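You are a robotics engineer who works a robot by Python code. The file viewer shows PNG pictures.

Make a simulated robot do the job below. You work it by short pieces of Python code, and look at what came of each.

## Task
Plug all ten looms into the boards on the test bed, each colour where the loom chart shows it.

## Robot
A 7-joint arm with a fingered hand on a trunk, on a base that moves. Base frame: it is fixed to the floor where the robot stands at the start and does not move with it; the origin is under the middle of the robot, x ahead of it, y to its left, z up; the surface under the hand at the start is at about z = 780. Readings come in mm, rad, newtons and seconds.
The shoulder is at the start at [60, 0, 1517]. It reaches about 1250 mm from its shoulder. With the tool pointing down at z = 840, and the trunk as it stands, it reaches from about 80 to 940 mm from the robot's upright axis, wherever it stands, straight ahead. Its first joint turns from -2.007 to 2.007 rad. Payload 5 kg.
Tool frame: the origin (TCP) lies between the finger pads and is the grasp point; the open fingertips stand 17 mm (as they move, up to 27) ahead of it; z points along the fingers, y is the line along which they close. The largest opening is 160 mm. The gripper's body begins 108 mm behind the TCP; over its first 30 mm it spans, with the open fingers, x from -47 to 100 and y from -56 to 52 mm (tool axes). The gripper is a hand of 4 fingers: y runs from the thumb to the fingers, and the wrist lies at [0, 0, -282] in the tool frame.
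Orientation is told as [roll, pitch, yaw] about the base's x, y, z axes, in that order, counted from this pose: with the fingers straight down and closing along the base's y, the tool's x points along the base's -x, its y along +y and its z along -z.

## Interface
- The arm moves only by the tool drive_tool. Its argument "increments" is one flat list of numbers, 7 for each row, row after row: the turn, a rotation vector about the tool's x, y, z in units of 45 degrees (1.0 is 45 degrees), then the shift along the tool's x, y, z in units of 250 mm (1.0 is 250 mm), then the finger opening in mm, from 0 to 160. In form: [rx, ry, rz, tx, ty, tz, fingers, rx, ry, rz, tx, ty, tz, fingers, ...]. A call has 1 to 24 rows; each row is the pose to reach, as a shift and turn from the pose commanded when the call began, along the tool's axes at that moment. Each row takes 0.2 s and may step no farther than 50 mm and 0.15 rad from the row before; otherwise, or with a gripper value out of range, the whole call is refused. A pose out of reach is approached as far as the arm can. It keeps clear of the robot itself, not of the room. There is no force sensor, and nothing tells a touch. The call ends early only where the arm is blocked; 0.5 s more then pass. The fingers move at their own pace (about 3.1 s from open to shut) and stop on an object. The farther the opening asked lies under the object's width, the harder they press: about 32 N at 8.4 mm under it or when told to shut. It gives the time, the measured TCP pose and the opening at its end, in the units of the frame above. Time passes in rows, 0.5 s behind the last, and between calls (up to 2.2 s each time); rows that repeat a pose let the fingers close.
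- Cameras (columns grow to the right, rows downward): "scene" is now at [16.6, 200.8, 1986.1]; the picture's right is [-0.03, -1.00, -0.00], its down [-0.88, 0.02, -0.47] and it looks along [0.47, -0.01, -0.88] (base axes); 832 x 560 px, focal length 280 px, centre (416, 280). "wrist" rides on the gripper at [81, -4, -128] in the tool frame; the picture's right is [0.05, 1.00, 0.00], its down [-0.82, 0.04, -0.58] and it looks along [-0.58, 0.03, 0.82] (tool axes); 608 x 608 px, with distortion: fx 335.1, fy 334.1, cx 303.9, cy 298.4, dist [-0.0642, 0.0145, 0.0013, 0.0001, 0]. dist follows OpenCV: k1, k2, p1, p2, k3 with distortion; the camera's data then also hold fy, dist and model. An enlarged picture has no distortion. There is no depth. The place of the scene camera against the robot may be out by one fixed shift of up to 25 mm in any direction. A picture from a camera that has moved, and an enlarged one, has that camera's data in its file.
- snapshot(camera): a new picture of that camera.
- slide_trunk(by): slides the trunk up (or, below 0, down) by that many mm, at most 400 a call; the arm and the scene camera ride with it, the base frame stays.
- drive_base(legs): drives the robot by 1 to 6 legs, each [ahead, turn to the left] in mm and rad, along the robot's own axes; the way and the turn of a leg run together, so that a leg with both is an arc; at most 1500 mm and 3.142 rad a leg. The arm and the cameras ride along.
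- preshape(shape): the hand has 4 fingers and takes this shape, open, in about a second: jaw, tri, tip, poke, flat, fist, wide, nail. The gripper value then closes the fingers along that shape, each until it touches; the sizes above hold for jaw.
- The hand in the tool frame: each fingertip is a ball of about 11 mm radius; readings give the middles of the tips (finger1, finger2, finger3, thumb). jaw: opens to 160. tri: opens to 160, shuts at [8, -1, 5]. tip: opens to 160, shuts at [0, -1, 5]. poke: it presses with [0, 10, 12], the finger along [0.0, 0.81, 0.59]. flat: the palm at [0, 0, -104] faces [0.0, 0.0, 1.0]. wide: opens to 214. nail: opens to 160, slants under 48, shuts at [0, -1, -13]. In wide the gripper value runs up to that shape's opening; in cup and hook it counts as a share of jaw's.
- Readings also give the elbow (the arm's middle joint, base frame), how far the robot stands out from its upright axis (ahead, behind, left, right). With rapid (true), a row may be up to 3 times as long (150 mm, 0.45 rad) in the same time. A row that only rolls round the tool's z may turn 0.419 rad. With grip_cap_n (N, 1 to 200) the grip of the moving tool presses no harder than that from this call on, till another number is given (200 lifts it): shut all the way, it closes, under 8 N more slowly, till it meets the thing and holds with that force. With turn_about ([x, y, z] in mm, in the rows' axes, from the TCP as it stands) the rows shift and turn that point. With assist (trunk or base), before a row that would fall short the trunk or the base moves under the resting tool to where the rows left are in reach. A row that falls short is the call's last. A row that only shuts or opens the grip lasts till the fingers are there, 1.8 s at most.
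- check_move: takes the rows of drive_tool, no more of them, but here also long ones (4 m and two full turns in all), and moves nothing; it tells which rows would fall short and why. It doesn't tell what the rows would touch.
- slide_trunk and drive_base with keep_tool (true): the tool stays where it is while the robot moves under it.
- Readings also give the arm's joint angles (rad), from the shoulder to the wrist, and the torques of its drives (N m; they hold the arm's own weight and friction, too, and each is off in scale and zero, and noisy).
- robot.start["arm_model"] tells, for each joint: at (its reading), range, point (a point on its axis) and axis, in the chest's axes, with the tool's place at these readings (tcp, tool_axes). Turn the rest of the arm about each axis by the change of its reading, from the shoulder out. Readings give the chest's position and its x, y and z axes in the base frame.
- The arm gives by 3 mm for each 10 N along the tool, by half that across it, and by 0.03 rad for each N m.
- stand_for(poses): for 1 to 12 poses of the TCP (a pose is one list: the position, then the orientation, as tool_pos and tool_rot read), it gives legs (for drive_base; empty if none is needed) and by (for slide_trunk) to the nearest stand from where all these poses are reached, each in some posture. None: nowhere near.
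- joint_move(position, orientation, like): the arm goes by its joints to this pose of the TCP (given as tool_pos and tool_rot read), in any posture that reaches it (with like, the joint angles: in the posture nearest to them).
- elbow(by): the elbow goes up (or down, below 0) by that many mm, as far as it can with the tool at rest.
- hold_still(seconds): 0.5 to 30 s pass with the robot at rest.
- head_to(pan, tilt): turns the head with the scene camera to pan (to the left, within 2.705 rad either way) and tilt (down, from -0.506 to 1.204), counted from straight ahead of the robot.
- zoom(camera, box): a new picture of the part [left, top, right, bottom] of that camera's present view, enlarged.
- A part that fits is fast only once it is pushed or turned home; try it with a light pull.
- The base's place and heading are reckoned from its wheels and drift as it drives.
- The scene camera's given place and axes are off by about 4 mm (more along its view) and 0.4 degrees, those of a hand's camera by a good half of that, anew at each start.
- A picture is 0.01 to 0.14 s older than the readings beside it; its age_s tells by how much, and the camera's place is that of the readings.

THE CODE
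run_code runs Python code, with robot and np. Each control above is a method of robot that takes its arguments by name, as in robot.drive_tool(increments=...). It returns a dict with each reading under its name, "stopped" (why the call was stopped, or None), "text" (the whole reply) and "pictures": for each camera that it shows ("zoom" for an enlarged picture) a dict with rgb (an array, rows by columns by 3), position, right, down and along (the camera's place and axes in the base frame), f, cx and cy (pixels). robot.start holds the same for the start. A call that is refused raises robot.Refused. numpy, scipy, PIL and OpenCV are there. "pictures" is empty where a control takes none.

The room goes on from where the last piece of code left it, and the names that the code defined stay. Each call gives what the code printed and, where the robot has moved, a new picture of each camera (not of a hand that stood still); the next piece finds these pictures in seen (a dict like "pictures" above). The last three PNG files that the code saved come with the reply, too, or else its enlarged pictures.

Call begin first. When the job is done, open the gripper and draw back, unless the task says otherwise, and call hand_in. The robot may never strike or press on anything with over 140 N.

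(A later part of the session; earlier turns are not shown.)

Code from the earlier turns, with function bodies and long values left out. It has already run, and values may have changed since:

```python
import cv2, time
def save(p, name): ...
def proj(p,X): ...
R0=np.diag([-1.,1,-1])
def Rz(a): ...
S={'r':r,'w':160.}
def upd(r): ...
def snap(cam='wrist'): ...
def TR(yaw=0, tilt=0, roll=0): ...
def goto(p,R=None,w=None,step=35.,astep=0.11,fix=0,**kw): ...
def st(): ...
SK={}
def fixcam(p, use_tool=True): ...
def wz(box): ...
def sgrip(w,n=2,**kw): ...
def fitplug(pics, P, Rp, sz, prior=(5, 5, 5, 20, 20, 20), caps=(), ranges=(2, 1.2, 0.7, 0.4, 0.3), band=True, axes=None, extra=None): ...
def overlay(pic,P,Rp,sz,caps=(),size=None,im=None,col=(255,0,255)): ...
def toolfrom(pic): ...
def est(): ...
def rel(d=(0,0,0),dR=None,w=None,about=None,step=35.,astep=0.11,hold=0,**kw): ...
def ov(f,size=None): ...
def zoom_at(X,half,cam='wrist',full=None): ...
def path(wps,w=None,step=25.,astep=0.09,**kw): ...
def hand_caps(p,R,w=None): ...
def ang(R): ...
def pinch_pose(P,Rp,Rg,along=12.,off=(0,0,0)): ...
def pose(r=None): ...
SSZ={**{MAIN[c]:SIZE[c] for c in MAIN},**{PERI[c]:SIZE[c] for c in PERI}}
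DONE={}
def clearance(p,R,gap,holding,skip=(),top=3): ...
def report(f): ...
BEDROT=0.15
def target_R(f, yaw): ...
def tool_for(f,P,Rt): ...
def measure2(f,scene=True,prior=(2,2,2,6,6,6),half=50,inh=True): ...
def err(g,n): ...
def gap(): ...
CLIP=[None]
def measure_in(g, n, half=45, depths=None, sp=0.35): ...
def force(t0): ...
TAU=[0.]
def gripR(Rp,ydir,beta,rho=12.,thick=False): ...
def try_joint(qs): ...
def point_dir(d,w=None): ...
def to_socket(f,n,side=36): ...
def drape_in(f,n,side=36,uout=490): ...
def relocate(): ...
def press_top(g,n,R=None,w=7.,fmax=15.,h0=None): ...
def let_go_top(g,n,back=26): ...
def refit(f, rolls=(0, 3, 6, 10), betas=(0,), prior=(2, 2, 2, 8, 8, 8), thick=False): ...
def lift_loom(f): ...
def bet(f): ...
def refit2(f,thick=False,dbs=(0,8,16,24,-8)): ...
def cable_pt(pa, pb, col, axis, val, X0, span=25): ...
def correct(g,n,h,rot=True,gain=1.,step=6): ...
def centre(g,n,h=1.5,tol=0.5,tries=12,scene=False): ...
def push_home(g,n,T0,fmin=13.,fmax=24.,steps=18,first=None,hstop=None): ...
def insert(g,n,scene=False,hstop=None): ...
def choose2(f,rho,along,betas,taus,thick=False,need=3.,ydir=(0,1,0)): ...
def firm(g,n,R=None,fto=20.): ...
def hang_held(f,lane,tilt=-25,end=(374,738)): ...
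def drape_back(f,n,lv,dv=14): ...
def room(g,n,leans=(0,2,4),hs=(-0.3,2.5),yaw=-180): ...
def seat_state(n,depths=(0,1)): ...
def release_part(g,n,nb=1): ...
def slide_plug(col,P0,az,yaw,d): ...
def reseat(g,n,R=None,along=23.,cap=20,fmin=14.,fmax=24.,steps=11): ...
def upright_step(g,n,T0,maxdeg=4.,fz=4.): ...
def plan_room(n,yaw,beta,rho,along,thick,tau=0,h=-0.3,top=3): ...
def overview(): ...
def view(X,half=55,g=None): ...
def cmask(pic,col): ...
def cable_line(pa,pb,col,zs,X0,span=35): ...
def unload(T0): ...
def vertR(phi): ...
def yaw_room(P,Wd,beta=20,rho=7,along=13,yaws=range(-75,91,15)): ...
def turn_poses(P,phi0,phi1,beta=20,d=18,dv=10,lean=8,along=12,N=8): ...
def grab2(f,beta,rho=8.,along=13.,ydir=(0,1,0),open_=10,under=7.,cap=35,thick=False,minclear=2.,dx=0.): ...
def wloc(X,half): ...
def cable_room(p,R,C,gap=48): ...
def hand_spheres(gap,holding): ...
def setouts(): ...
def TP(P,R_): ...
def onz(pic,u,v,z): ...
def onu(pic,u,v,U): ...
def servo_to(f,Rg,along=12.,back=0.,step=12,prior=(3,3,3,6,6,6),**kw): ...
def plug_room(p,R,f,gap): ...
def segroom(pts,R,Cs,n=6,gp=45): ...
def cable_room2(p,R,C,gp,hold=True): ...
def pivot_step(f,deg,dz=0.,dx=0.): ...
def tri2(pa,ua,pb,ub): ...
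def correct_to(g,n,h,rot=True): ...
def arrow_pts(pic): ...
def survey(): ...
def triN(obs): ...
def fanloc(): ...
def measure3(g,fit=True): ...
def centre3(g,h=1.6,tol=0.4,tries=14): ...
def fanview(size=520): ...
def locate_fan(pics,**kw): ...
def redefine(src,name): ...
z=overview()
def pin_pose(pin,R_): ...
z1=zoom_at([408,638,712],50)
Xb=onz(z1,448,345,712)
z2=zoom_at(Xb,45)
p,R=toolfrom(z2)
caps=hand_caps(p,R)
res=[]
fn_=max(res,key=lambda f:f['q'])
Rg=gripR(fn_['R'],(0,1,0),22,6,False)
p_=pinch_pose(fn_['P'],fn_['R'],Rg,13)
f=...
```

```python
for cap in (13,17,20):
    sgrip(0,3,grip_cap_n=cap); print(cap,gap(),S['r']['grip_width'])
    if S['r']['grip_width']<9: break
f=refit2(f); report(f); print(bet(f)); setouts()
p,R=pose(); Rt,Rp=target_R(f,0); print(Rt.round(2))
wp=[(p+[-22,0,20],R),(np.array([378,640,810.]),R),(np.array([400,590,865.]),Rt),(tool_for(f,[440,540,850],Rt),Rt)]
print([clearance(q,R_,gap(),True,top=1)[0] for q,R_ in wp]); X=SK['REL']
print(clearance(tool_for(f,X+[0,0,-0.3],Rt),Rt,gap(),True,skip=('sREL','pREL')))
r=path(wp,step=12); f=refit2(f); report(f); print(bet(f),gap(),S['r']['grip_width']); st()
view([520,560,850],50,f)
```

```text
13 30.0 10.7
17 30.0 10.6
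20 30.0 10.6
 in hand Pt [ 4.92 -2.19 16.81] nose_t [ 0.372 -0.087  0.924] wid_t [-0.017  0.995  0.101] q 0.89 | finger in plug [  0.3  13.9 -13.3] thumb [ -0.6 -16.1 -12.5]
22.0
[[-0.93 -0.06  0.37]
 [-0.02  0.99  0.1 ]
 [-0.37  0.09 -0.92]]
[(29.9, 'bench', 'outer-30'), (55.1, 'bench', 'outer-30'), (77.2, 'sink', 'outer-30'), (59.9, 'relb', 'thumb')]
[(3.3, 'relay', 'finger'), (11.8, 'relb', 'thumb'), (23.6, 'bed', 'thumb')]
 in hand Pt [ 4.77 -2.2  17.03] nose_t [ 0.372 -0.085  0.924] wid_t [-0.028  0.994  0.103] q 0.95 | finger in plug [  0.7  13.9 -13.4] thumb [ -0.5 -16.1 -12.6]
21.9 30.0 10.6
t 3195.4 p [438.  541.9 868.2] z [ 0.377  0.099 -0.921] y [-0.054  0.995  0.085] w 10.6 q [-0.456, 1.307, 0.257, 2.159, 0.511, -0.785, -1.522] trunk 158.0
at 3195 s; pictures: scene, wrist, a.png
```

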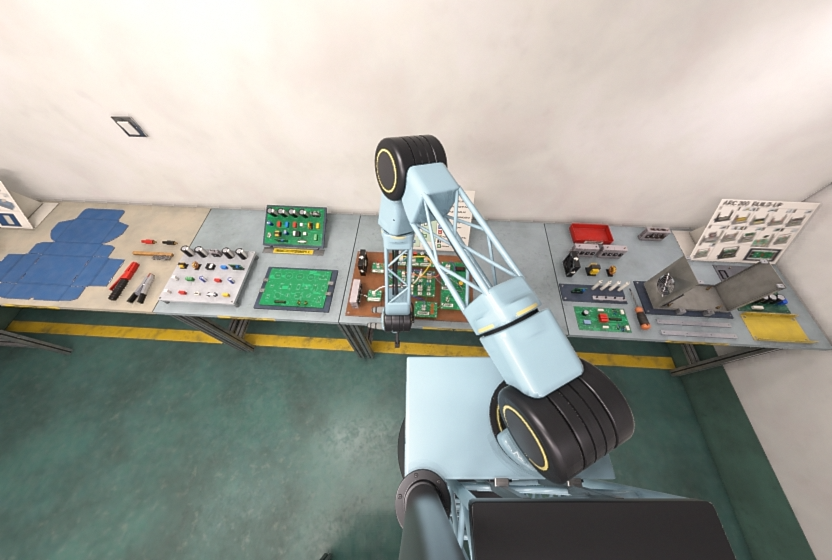

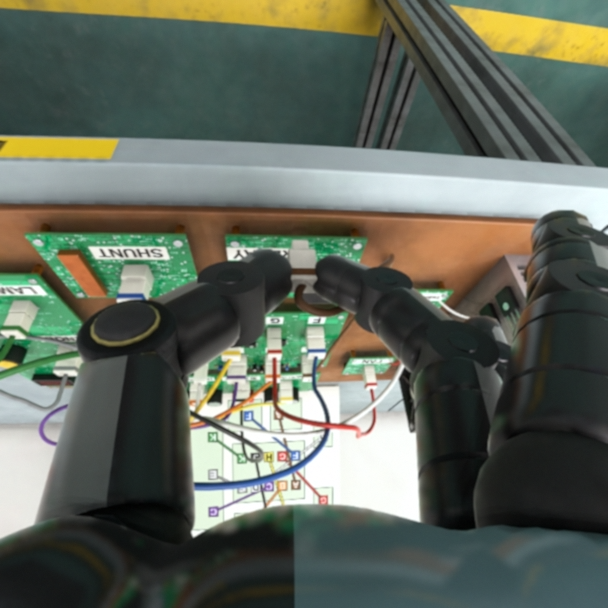

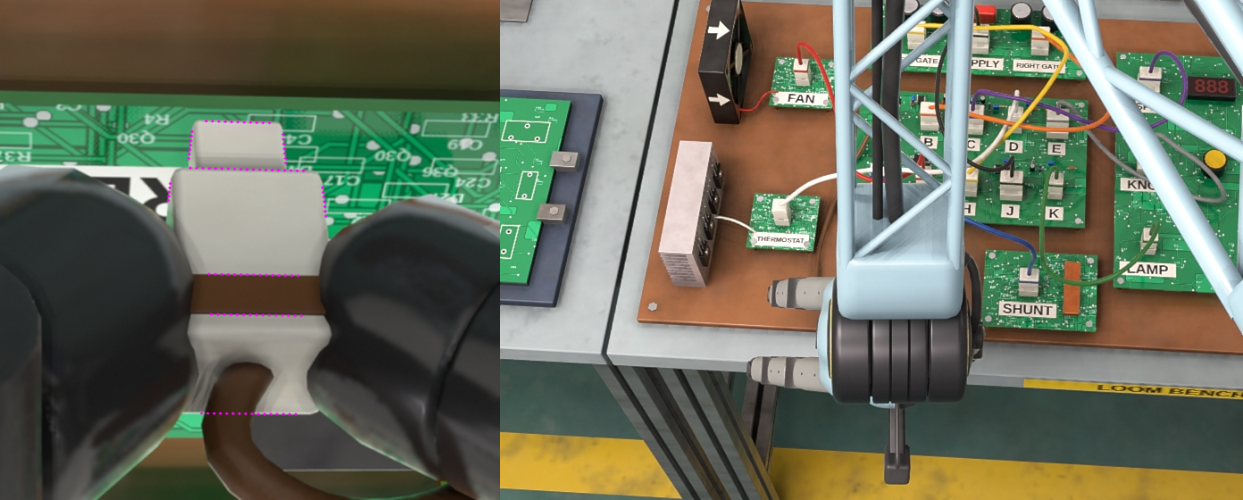

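```python
T0=S['r']['joint torques']
r=path([(tool_for(f,[485,526,845],Rt),Rt),(tool_for(f,X+[0,0,26],Rt),Rt)],step=8); print(force(T0).round(1))
g=measure2(f,False); print(err(g,'REL'),g['Pt'].round(2),bet(g))
save(snap('wrist'),'b.png'); view([540,590,830],40,g)
```

```text
[-1.4 -0.8  0.3]
tip off [ 0.28 -0.13 18.93] lean(u,v) -0.1 -0.2 yaw -0.4 q 0.92 loc (135, np.float64(0.11)) [ 4.99 -2.17 16.67] 22.0
at 3198 s; pictures: scene, wrist, b.png, a.png
```

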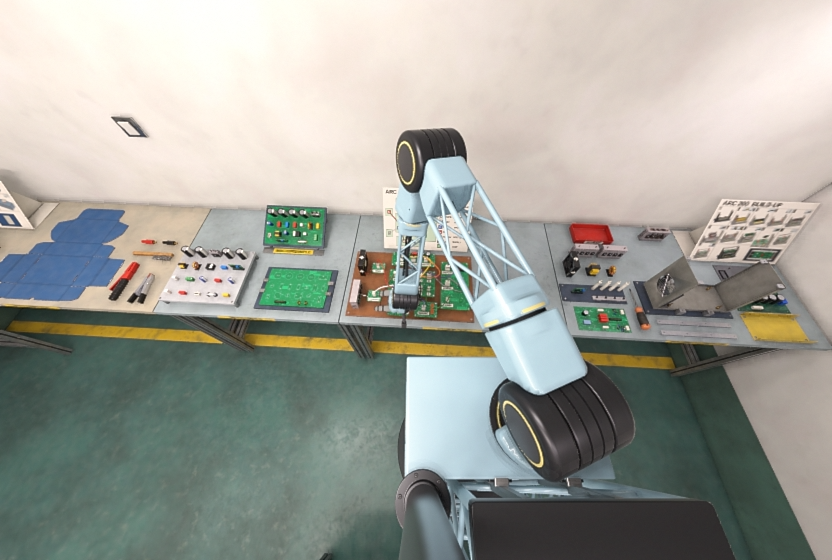

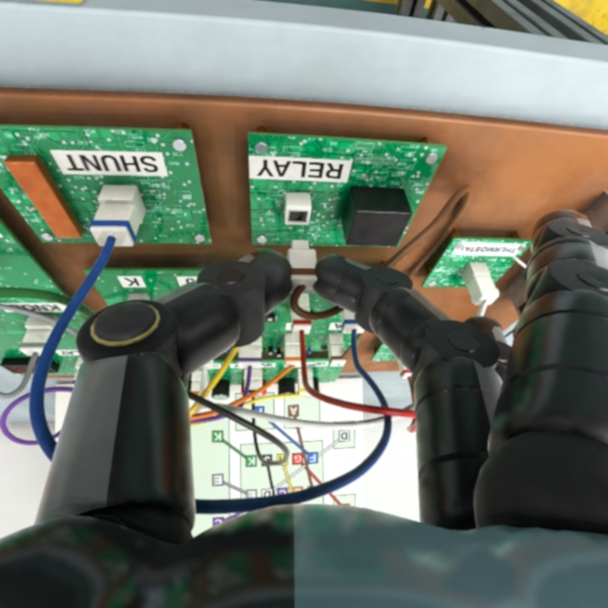

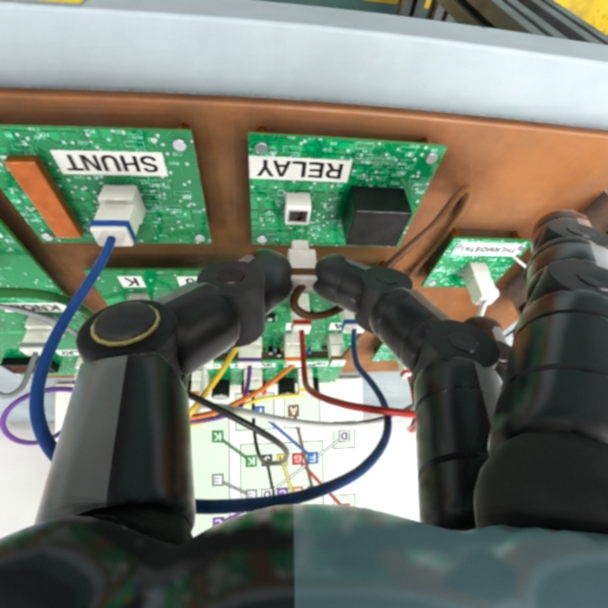

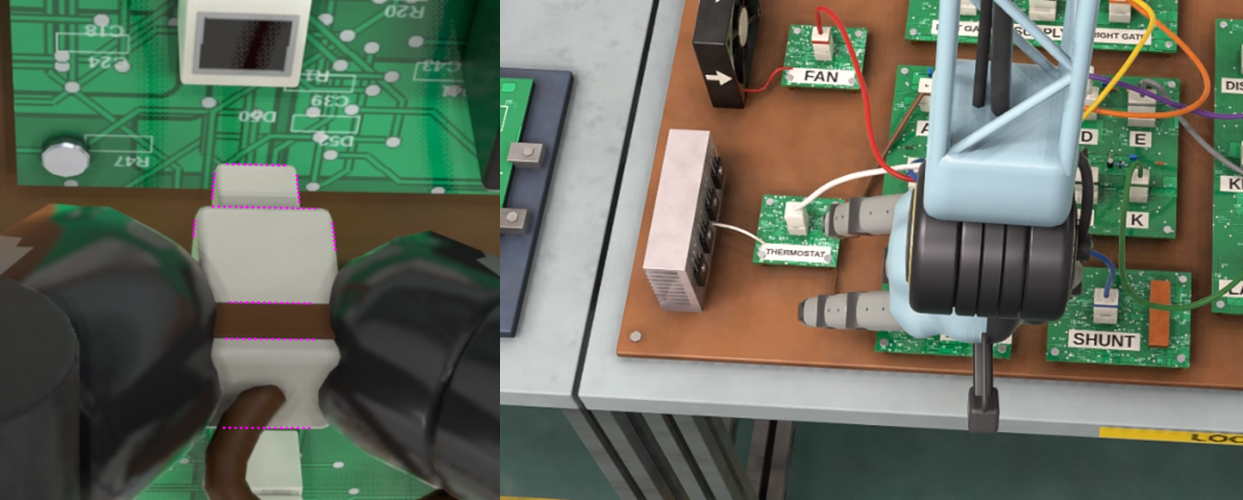

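```python
w=wloc([517,560,815],60); save(w,'b.png')
g,ok=insert(g,'REL'); print(ok,S['r']['grip_width'])
save(ov(g,500),'a.png'); save(wz([204,170,454,420]),'c.png')
```

```text
tip off [-0.03  0.33  1.19] lean(u,v) -0.0 -0.2 yaw -0.4 q 0.95 loc (110, np.float64(0.1))
   h 7.80 lean -3.1 0.2 q 0.95 Pt [ 5.5 -2.  16.6] gap 30.0 F [-0.6  0.9 -0.4] (9.7, 'relay', 'finger')
   h 6.25 lean -0.9 -0.3 q 0.93 Pt [ 4.8 -2.1 17. ] gap 30.5 F [-0.1  0.9  1.5] (8.3, 'relay', 'finger')
   h 5.56 lean -0.6 0.5 q 0.94 Pt [ 4.7 -1.8 16.8] gap 30.5 F [-0.9  1.4  6.4] (7.8, 'relay', 'finger')
   h 3.90 lean -0.0 -0.4 q 0.93 Pt [ 4.5 -1.9 16.6] gap 29.6 F [0.3 1.3 6.3] (6.3, 'relay', 'finger')
   h 1.99 lean -0.4 -0.7 q 0.93 Pt [ 4.6 -1.9 16.7] gap 29.6 F [-0.2  0.5  6.8] (4.9, 'relay', 'finger')
   h 0.55 lean -0.5 0.3 q 0.95 Pt [ 4.7 -1.6 16.3] gap 29.6 F [-1.3  1.5  8.2] (3.8, 'relay', 'finger')
   h -0.38 lean 0.7 -0.7 q 0.87 Pt [ 4.4 -1.8 15.9] gap 29.6 F [-0.6  0.3 11.9] (2.5, 'relay', 'finger')
   h -0.46 lean 0.9 -0.7 q 0.87 Pt [ 4.3 -1.8 15.7] gap 29.6 F [ 0.3  0.3 13.8] (2.2, 'relay', 'finger')
True 11.1
at 3206 s; pictures: scene, wrist, b.png, a.png, c.png
```

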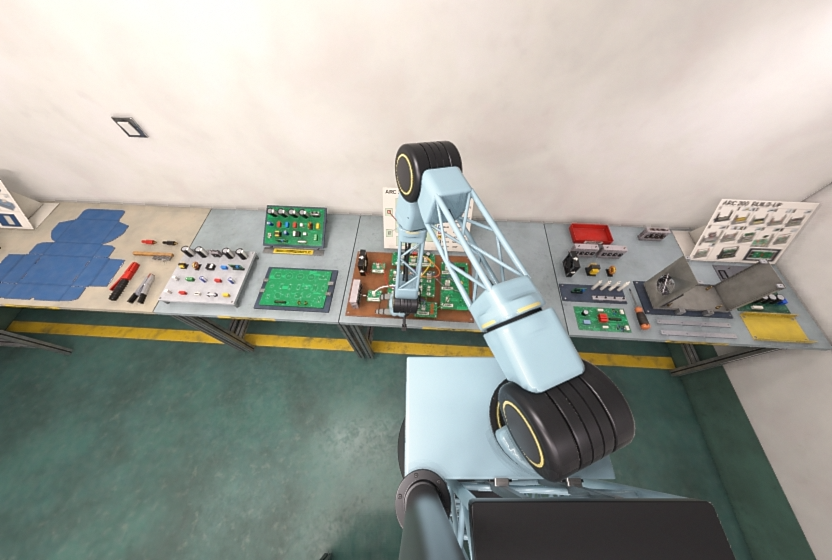

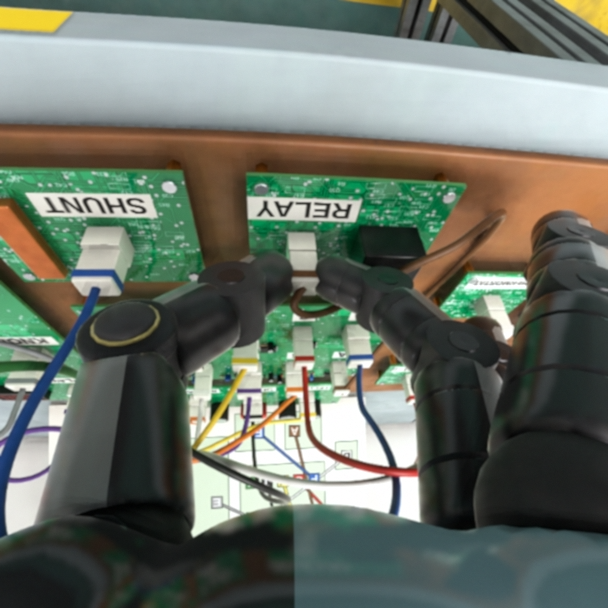

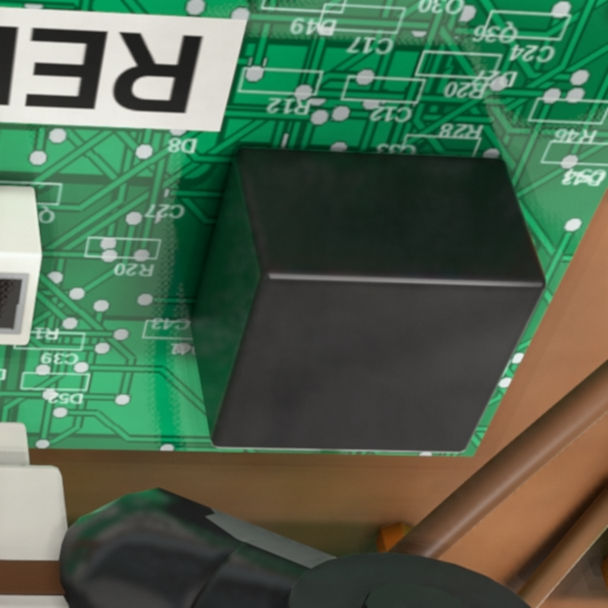

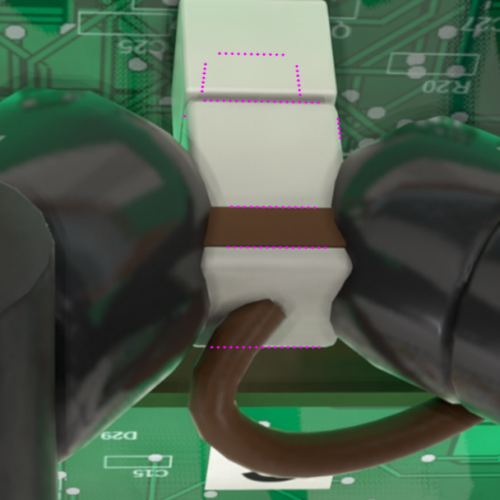

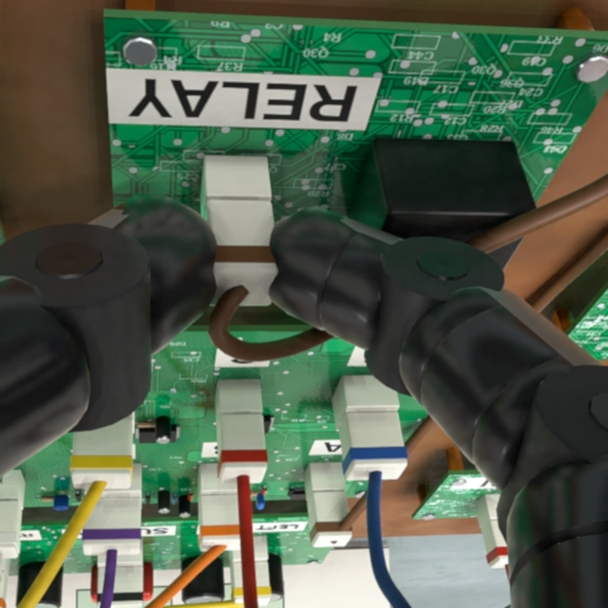

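```python
T0=g['T0']; print(unload(T0).round(1))
g=measure_in(g,'REL',depths=[0]); s_=release_part(g,'REL',nb=1); print(force(T0).round(1)); DONE['REL']=s_['h']
save(wz([154,120,454,420]),'c.png')
```

```text
[0.3 0.5 5. ]
   open 37.5
   REL h -0.39 lean 0.3 -0.6 q 0.86
[ 0.2  0.7 -0. ]
at 3210 s; pictures: scene, wrist, c.png
```

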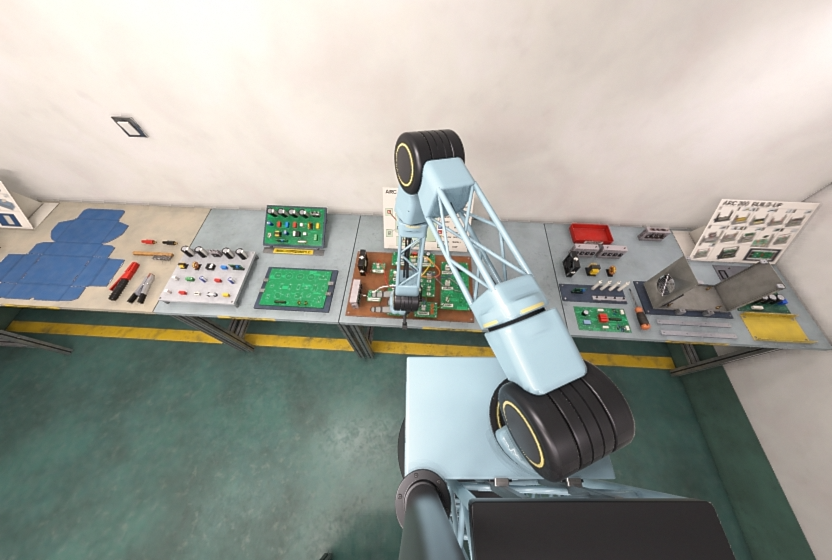

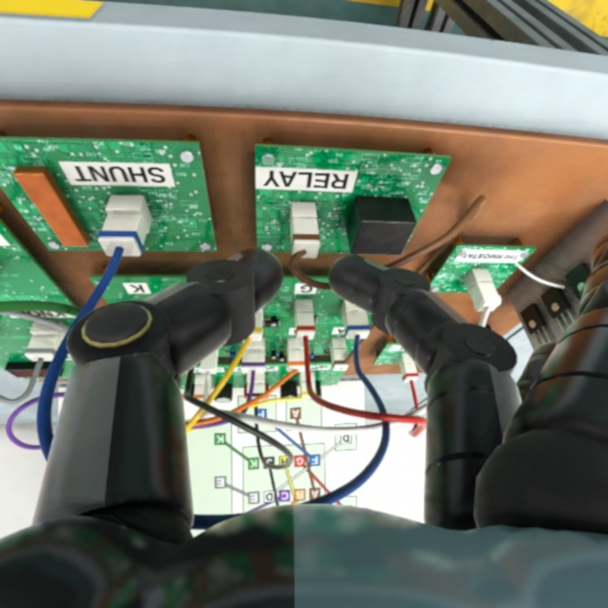

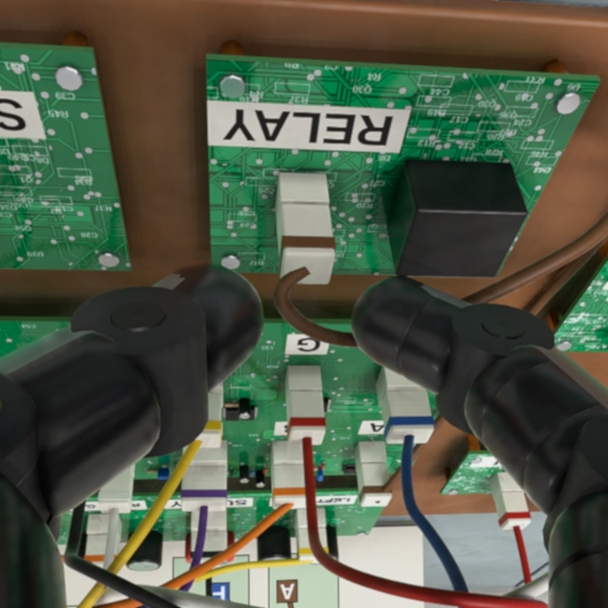

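```python
rel([-45,0,22],step=8); print(force(T0).round(1)); st()
for n in ('REL','SH','TH','F','G'):
    try: s_=seat_state(n)
    except Exception as e: print(n,e)
save(wz([54,60,554,560]),'c.png')
```

```text
[ 1.   0.9 -0.5]
t 3212.5 p [467.3 522.  877. ] z [ 0.367  0.095 -0.925] y [-0.053  0.995  0.082] w 18.2 q [-0.4, 1.281, 0.236, 2.154, 0.471, -0.735, -1.548] trunk 158.0
   REL h -0.30 lean 0.5 -0.5 q 0.89
   SH h -0.33 lean 0.8 0.1 q 0.93
   TH h -0.21 lean 1.5 0.8 q 1.00
   F h -0.35 lean 0.3 -0.4 q 0.97
   G h -0.28 lean 0.2 -0.2 q 0.91
at 3213 s; pictures: scene, wrist, c.png
```

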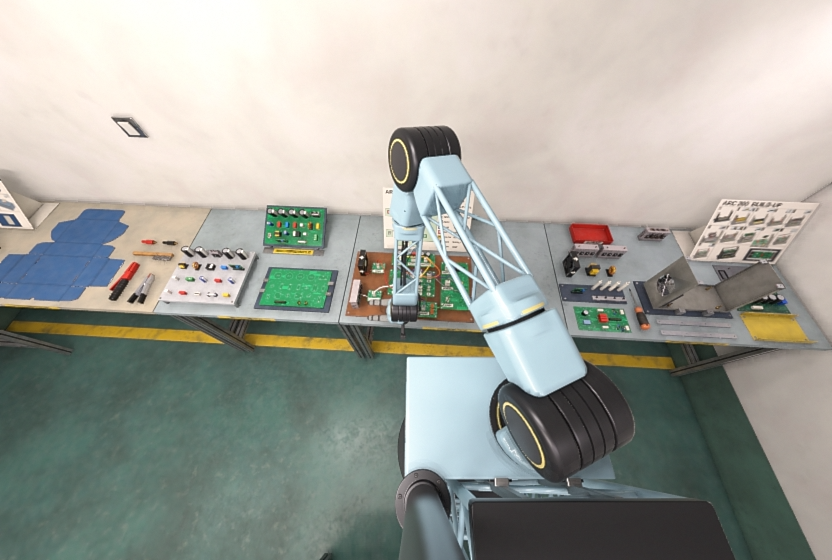

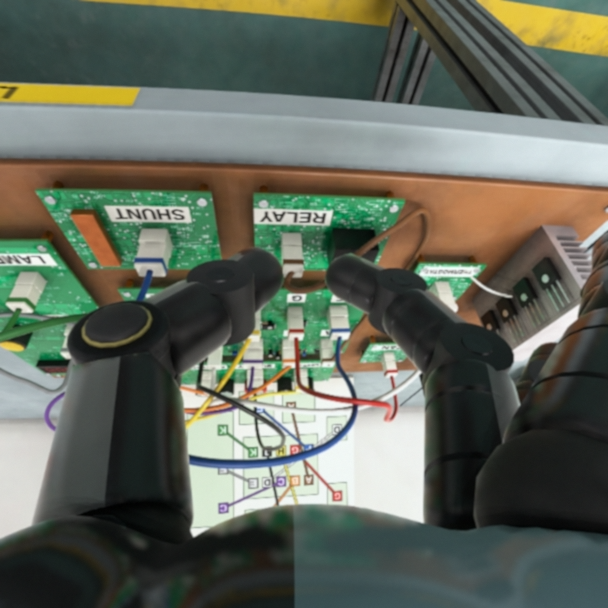

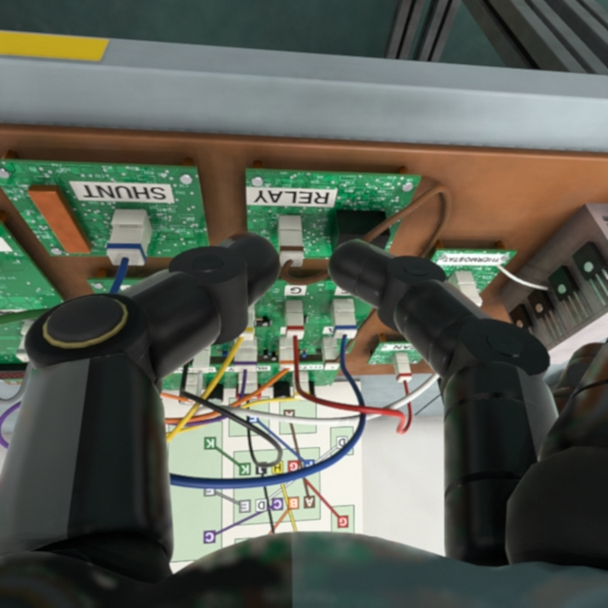

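```python
goto([420,530,885],TR(0,-25,0),step=12); sgrip(110,8)
import io,contextlib
INS={}
def visible(pic,Xp,caps):
    o=pic['position']; worst=1e9
    for T_ in (Xp+[0,0,-6],Xp+[0,0,22]):
        pts=o+(T_-o)*np.linspace(0.05,0.9,60)[:,None]
        for a,b,r in caps:
            ab=b-a; t=np.clip((pts-a)@ab/(ab@ab+1e-9),0,1); worst=min(worst,(np.linalg.norm(pts-a-t[:,None]*ab,axis=1)-r).min())
    return worst
def inspect_here(names):
    w=fixcam(snap()); p,R=toolfrom(w); caps=hand_caps(p,R)
    for n in names:
        uv=proj(w,SK[n])[0]
        if not (150<uv[0]<460 and 40<uv[1]<470) or visible(w,SK[n],caps)<5: continue
        with contextlib.redirect_stdout(io.StringIO()): s_=seat_state(n)
        INS.setdefault(n,[]).append(s_); print(n,'h %.2f lean %.1f %.1f q %.2f'%(s_['h'],np.degrees(s_['R'][0,2]),np.degrees(s_['R'][1,2]),s_['q']),end=' | ')
    print()
ALL=['A','B','C','D','E','F','G','H','J','K','LG','SUP','RG','FAN','TH','REL','SH','LAMP','KNOB','DISP']
for v in (640,555):
    goto([420,v,885],TR(0,-25,0),step=20); print('v',v,clearance(*est(),130,False,top=1)); inspect_here([n for n in ALL if abs(SK[n][1]-v)<70])
save(snap('wrist'),'b.png')
```

```text
v 640 [(73.3, 'sink', 'outer-30')]
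A h -0.38 lean 0.4 0.4 q 0.87 | F h -0.45 lean 0.2 0.3 q 0.93 | FAN h -0.49 lean 0.4 -0.6 q 0.91 | TH h -0.57 lean -0.0 -0.0 q 0.86 | 
v 555 [(75.4, 'sink', 'outer-30')]
A h -0.31 lean 0.3 -0.6 q 0.73 | B h -0.18 lean 0.9 0.6 q 0.79 | C h -0.08 lean 1.2 1.1 q 0.92 | F h -0.42 lean -0.0 -0.3 q 0.89 | G h -0.48 lean -0.0 0.7 q 0.96 | H h 0.10 lean -1.3 2.0 q 0.91 | LG h -0.20 lean 1.2 -1.2 q 0.81 | SUP h -0.32 lean 0.1 0.6 q 0.63 | REL h -0.46 lean 0.1 0.0 q 0.94 |
at 3222 s; pictures: scene, wrist, b.png
```

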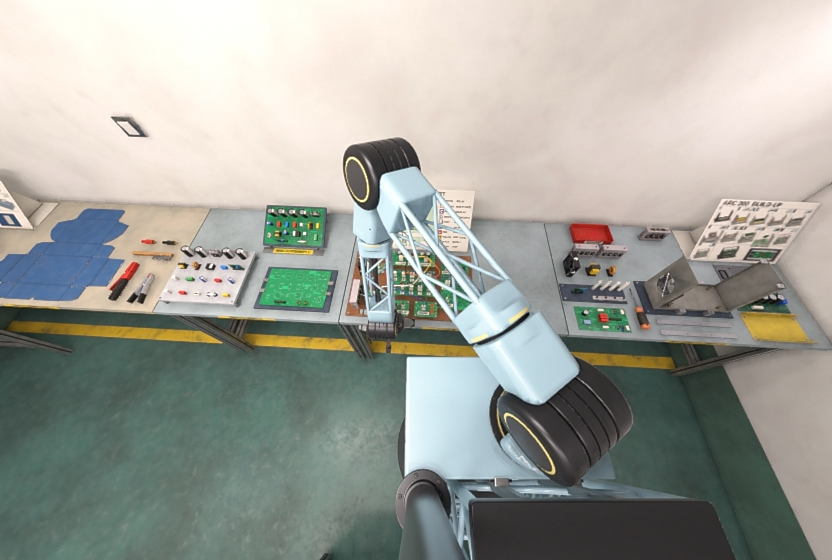

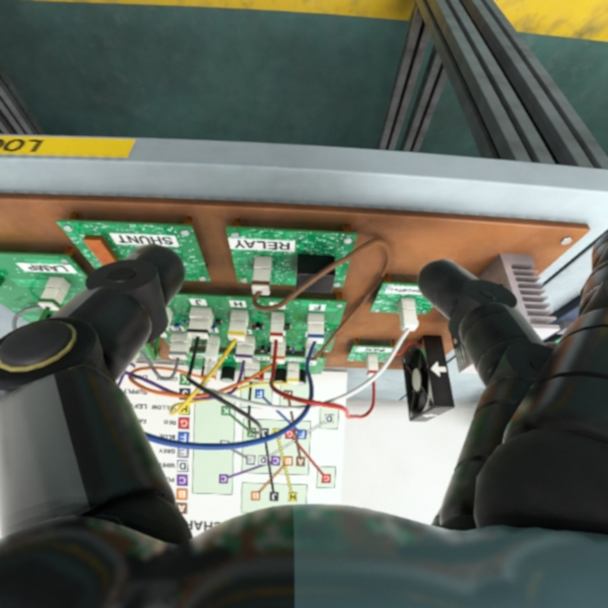

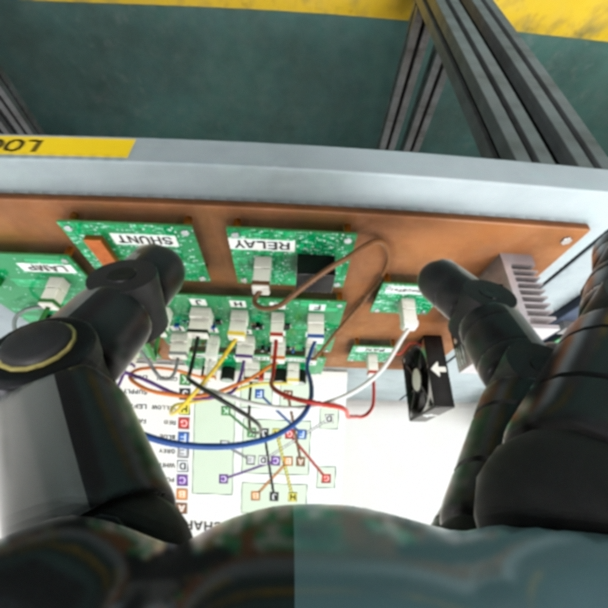

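```python
for v in (510,470,400,335):
    goto([412,v,890],TR(0,-25,0),step=20); print('v',v); inspect_here([n for n in ALL if abs(SK[n][1]-v)<(46 if v>450 else 60)])
def crop(s_,n,size=240):
    pic=s_['pic']; c=proj(pic,SK[n]+[0,0,6])[0]; d=np.linalg.norm(SK[n]-pic['position']); h=int(22*pic['f']/d); im=cv2.copyMakeBorder(pic['rgb'],h,h,h,h,cv2.BORDER_CONSTANT)
    x,y=int(c[0])+h,int(c[1])+h; cr=cv2.resize(im[y-h:y+h,x-h:x+h],(size,size),interpolation=cv2.INTER_CUBIC)[::-1,::-1].copy()
    cv2.putText(cr,'%s %.1f'%(n,s_['h']),(4,20),cv2.FONT_HERSHEY_SIMPLEX,0.65,(255,0,255),2); return cr
def sheet():
    ims=[crop(max(INS[n],key=lambda s:s['q']),n) if n in INS else np.zeros((240,240,3),np.uint8) for n in ALL]
    save(np.vstack([np.hstack(ims[i:i+5]) for i in range(0,20,5)]),'a.png')
sheet()
```

```text
v 510
B h -0.50 lean 2.7 0.8 q 0.78 | C h -0.65 lean 0.9 0.7 q 0.85 | G h -0.81 lean 0.0 -0.2 q 0.94 | H h -0.39 lean -1.5 2.3 q 0.85 | LG h -0.27 lean 5.5 -1.8 q 0.58 | SUP h -0.74 lean 2.4 -0.0 q 0.67 | REL h -0.50 lean 0.3 -0.7 q 0.90 | 
v 470
C h -0.09 lean 0.9 0.6 q 0.74 | D h 0.07 lean 2.7 -0.3 q 0.66 | H h 0.12 lean -1.1 1.1 q 0.85 | J h -0.32 lean 0.4 0.6 q 0.95 | SUP h -0.22 lean 0.2 -0.6 q 0.71 | RG h -0.05 lean 0.5 0.1 q 0.74 | SH h -0.34 lean 0.7 0.3 q 0.90 | 
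v 400
D h -0.08 lean -0.8 -0.8 q 0.63 | E h 0.19 lean 1.0 -1.6 q 0.79 | J h -0.15 lean 0.7 0.3 q 0.73 | K h -0.43 lean -1.7 -0.0 q 0.68 | RG h 0.17 lean 0.5 -0.5 q 0.72 | SH h -0.34 lean 0.8 -0.3 q 0.97 | 
v 335
LAMP h -0.40 lean 0.6 0.0 q 0.98 | KNOB h -0.33 lean 0.1 0.5 q 0.83 | DISP h -0.10 lean 0.4 0.3 q 0.72 |
at 3227 s; pictures: scene, wrist, a.png
```

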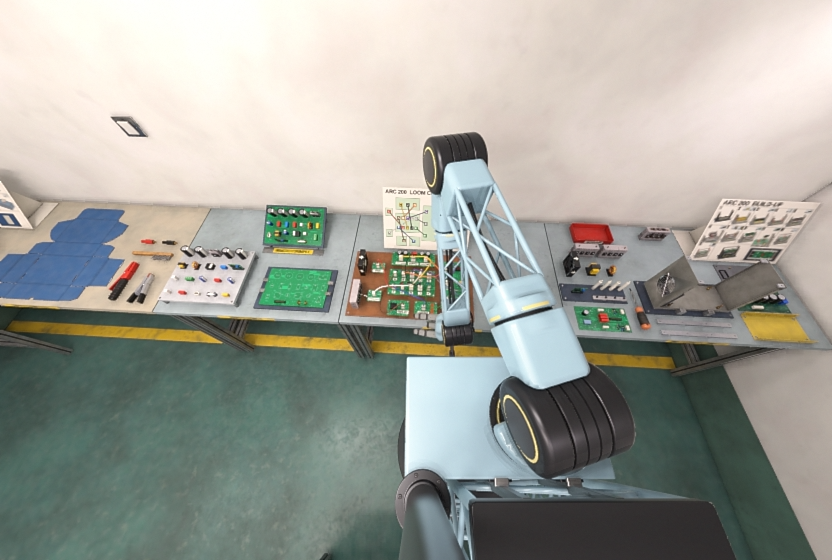

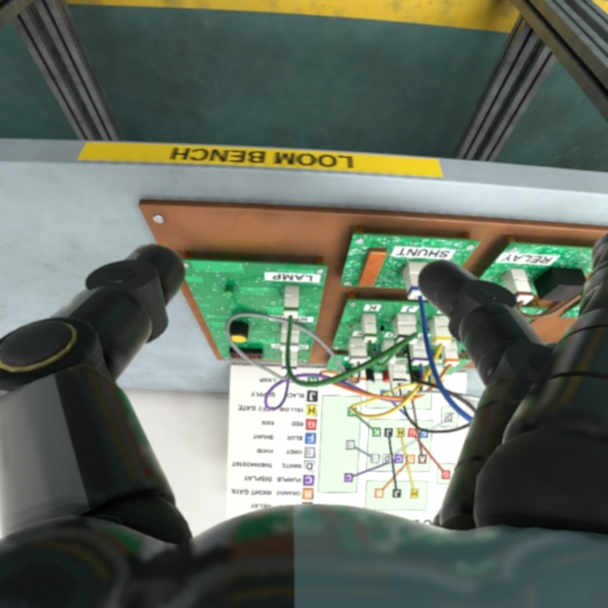

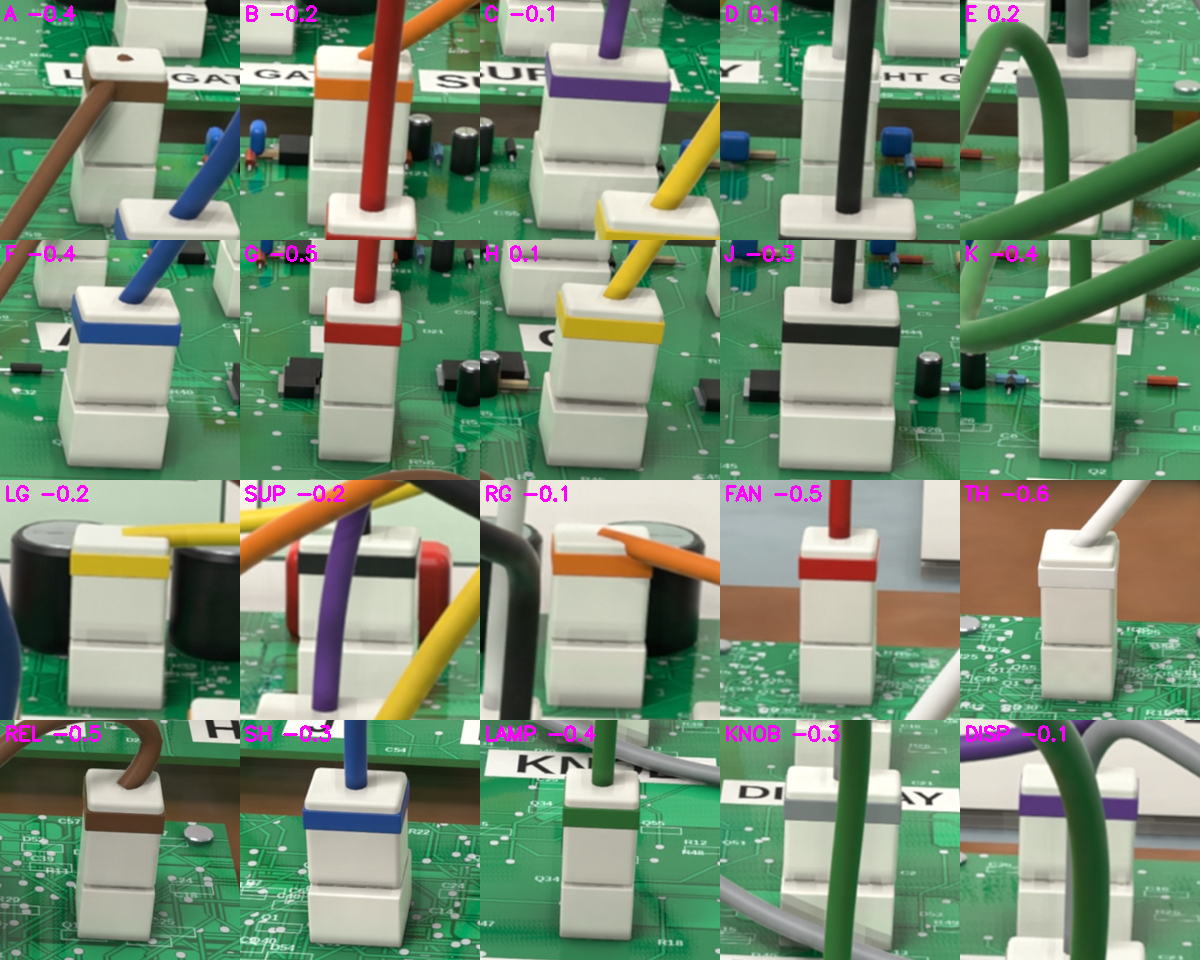

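```python
for v,zz in ((365,905),(435,915),(490,915),(520,930)):
    goto([415,v,zz],TR(0,-25,0),step=20); print('v',v); inspect_here([n for n in ('D','E','H','K','B','SUP','RG','DISP','LG','KNOB') if abs(SK[n][1]-v)<75])
ims=[]
for n in ('D','E','H','K','SUP','DISP'):
    L_=sorted(INS[n],key=lambda s:-s['q'])[:2]; ims.append(np.vstack([crop(s_,n,250) for s_ in (L_+L_)[:2]]))
save(np.hstack(ims),'a.png')
```

```text
v 365
E h 0.01 lean 0.8 -1.4 q 0.81 | K h -0.34 lean -0.3 -0.0 q 0.74 | RG h -0.23 lean 0.2 -0.7 q 0.70 | DISP h 0.44 lean 3.5 -0.1 q 0.31 | KNOB h -0.37 lean 0.2 0.5 q 0.84 | 
v 435
D h 0.76 lean 4.0 1.3 q 0.63 | E h 0.70 lean 3.9 -0.9 q 0.70 | H h 0.04 lean -0.7 1.5 q 0.90 | K h -0.36 lean -0.4 0.1 q 0.83 | SUP h 0.70 lean -15.4 -2.3 q 0.45 | RG h -0.29 lean 0.0 0.8 q 0.50 | 
v 490
D h 0.77 lean 4.0 -0.6 q 0.57 | H h 0.08 lean -1.2 1.2 q 0.81 | B h -0.39 lean 0.3 0.3 q 0.61 | SUP h -0.77 lean -2.9 -0.8 q 0.59 | RG h -0.12 lean 0.8 0.3 q 0.74 | LG h -0.31 lean 1.0 -0.1 q 0.81 | 
v 520
D h -0.07 lean 0.8 -0.7 q 0.77 | H h 0.20 lean -0.9 1.9 q 0.91 | B h 0.60 lean 4.6 -0.4 q 0.77 | SUP h -0.39 lean -6.3 -2.6 q 0.46 | LG h 0.30 lean 3.5 -0.0 q 0.64 |
at 3231 s; pictures: scene, wrist, a.png
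```

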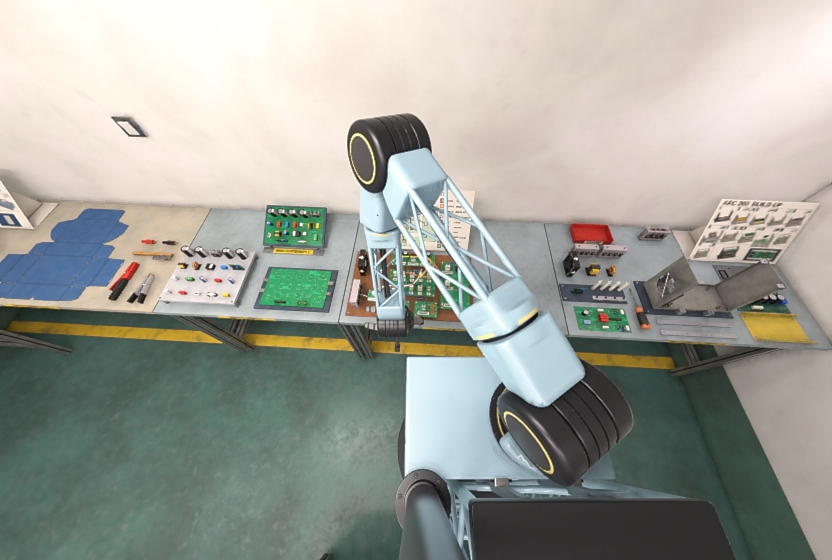

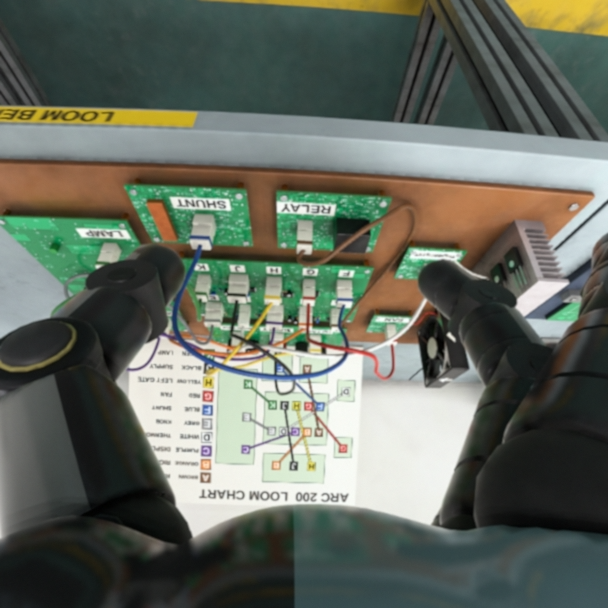

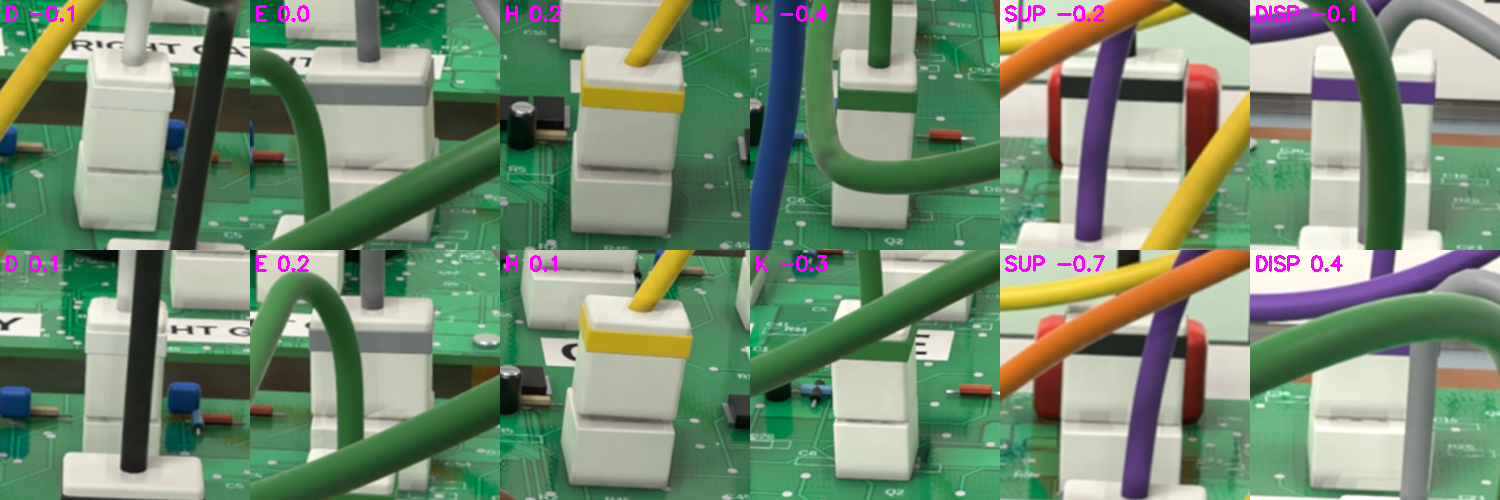

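```python
def joint(n,k=4):
    L_=sorted(INS[n],key=lambda s:-s['q'])[:k]; X=SK[n]; pics=[s['pic'] for s in L_]
    def extra(P,Rp):
        a=Rp[:,2]; return ((P+a*(X[2]-P[2])/a[2])-X)[:2]/0.25
    CLIP[0]=X[2]+0.6; best=None
    try:
        for h in (-0.3,0.4):
            Rup=Rz(BEDROT)@R0; f_=fitplug(pics,X+[0,0,h],Rup,SSZ[n],prior=(2,2,2,2,2,3),caps=[],extra=extra,ranges=(1.0,0.6,0.4,0.3))
            if best is None or f_['q']>best['q']: best=f_
    finally: CLIP[0]=None
    print('%-5s views %d h %.2f lean %.1f %.1f q %.2f'%(n,len(pics),best['P'][2]-X[2],np.degrees(best['R'][0,2]),np.degrees(best['R'][1,2]),best['q'])); return best
JF={n:joint(n) for n in ALL}
s_=max(INS['H'],key=lambda s:s['q']); s2=max(INS['F'],key=lambda s:s['q']); s3=max(INS['E'],key=lambda s:s['q'])
save(np.hstack([crop(s_,'H',500),crop(s2,'F',500),crop(s3,'E',500)]),'a.png')
```

```text
A     views 2 h -0.21 lean 0.7 -0.3 q 0.78
B     views 4 h -0.17 lean 1.0 -0.2 q 0.64
C     views 3 h -0.02 lean 1.2 0.8 q 0.69
D     views 4 h -0.07 lean -0.0 -0.2 q 0.58
E     views 3 h 0.17 lean 1.2 -1.3 q 0.74
F     views 2 h -0.30 lean 0.3 -0.0 q 0.90
G     views 2 h -0.36 lean 0.9 0.6 q 0.79
H     views 4 h 0.16 lean -1.1 1.4 q 0.85
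J     views 2 h -0.18 lean 0.6 0.5 q 0.85
K     views 3 h -0.28 lean -0.4 -0.0 q 0.74
LG    views 4 h -0.28 lean 0.7 -0.2 q 0.61
SUP   views 4 h -0.30 lean -0.2 -0.7 q 0.54
RG    views 4 h 0.10 lean 0.8 -0.2 q 0.61
FAN   views 1 h -0.49 lean 0.4 -0.3 q 0.93
TH    views 1 h -0.58 lean -0.0 0.0 q 0.86
REL   views 2 h -0.17 lean 0.8 -0.4 q 0.83
SH    views 2 h -0.30 lean 0.7 -0.0 q 0.91
LAMP  views 1 h -0.42 lean 0.5 0.1 q 0.98
KNOB  views 2 h -0.32 lean 0.2 0.4 q 0.84
DISP  views 2 h -0.11 lean 0.3 0.3 q 0.48
at 3231 s; pictures: a.png
```

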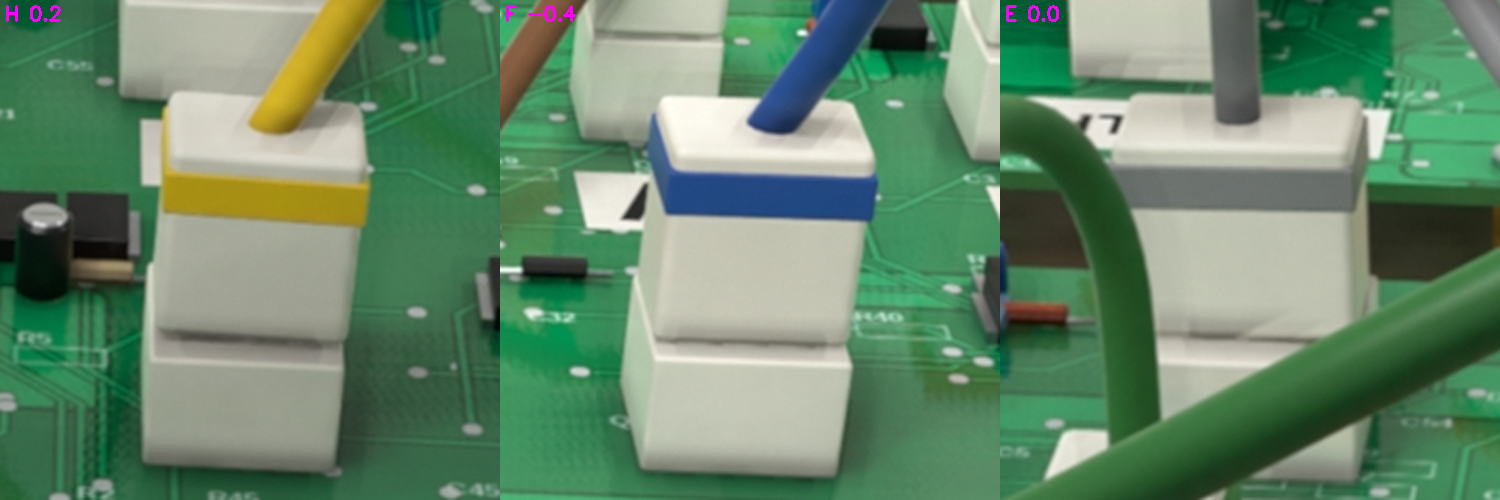

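```python
print({k:round(float(v),2) for k,v in DONE.items()})
a=seat_state('H'); upd(robot.hold_still(seconds=30)); b=seat_state('H')
goto([412,365,905],TR(0,-25,0),step=20); e=seat_state('E')
r=path([((390,300,980),TR(0,-18,0)),((420,100,1050),TR(-20,-10,0))],step=30); sgrip(160,8); st()
z=zoom_at([640,500,830],62,'scene'); save(z,'a.png')
zc=zoom_at([925,440,910],36,'scene'); save(zc,'b.png')
```

```text
{'K': -0.23, 'J': -0.28, 'H': -0.28, 'G': -0.33, 'F': -0.55, 'D': -0.21, 'C': -0.55, 'E': -0.51, 'B': -0.39, 'RG': -0.15, 'A': -0.33, 'KNOB': -0.43, 'DISP': -0.34, 'LAMP': -0.34, 'TH': -0.37, 'LG': -0.29, 'SUP': -0.08, 'SH': -0.79, 'FAN': -1.32, 'REL': -0.39}
   H h 0.14 lean -1.0 1.9 q 0.92
   H h 0.29 lean -0.4 2.0 q 0.91
   E h -0.00 lean 1.2 -1.6 q 0.74
Traceback (most recent call last):
  File "code422", line 4, in <module>
    r=path([((390,300,980),TR(0,-18,0)),((420,100,1050),TR(-20,-10,0))],step=30); sgrip(160,8); st()
  File "code33", line 10, in path
    return send(rows,p0,Rr,**kw)
  File "code35", line 9, in send
    if np.linalg.norm(p-ch[-1][0])>S.get('tol',14): raise RuntimeError('fell short: at %s for %s; %s'%(p.round(0),ch[-1][0].round(0),r['text'][:200]))
                                                    ^^^^^^^^^^^^^^^^^^^^^^^^^^^^^^^^^^^^^^^^^^^^^^^^^^^^^^^^^^^^^^^^^^^^^^^^^^^^^^^^^^^^^^^^^^^^^^^^^^
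RuntimeError: fell short: at [395. 313. 966.] for [ 420.  100. 1050.]; time: 3265.2
tool_pos: [443.3, 239.8, 966.4]
tool_rot: [0.0, -0.335, -0.166]
grip_width: 109.7
shape: tip
fingertips: [[30.1, 124.8, -14.6], [0.3, 64.8, 7.2], [-30.4, 124.9, -15.0], [0.3, -68.6, 4.0]]
at 3265 s; pictures: scene, wrist, 8182_zoom.png, 8183_zoom.png, 8184_zoom.png
```

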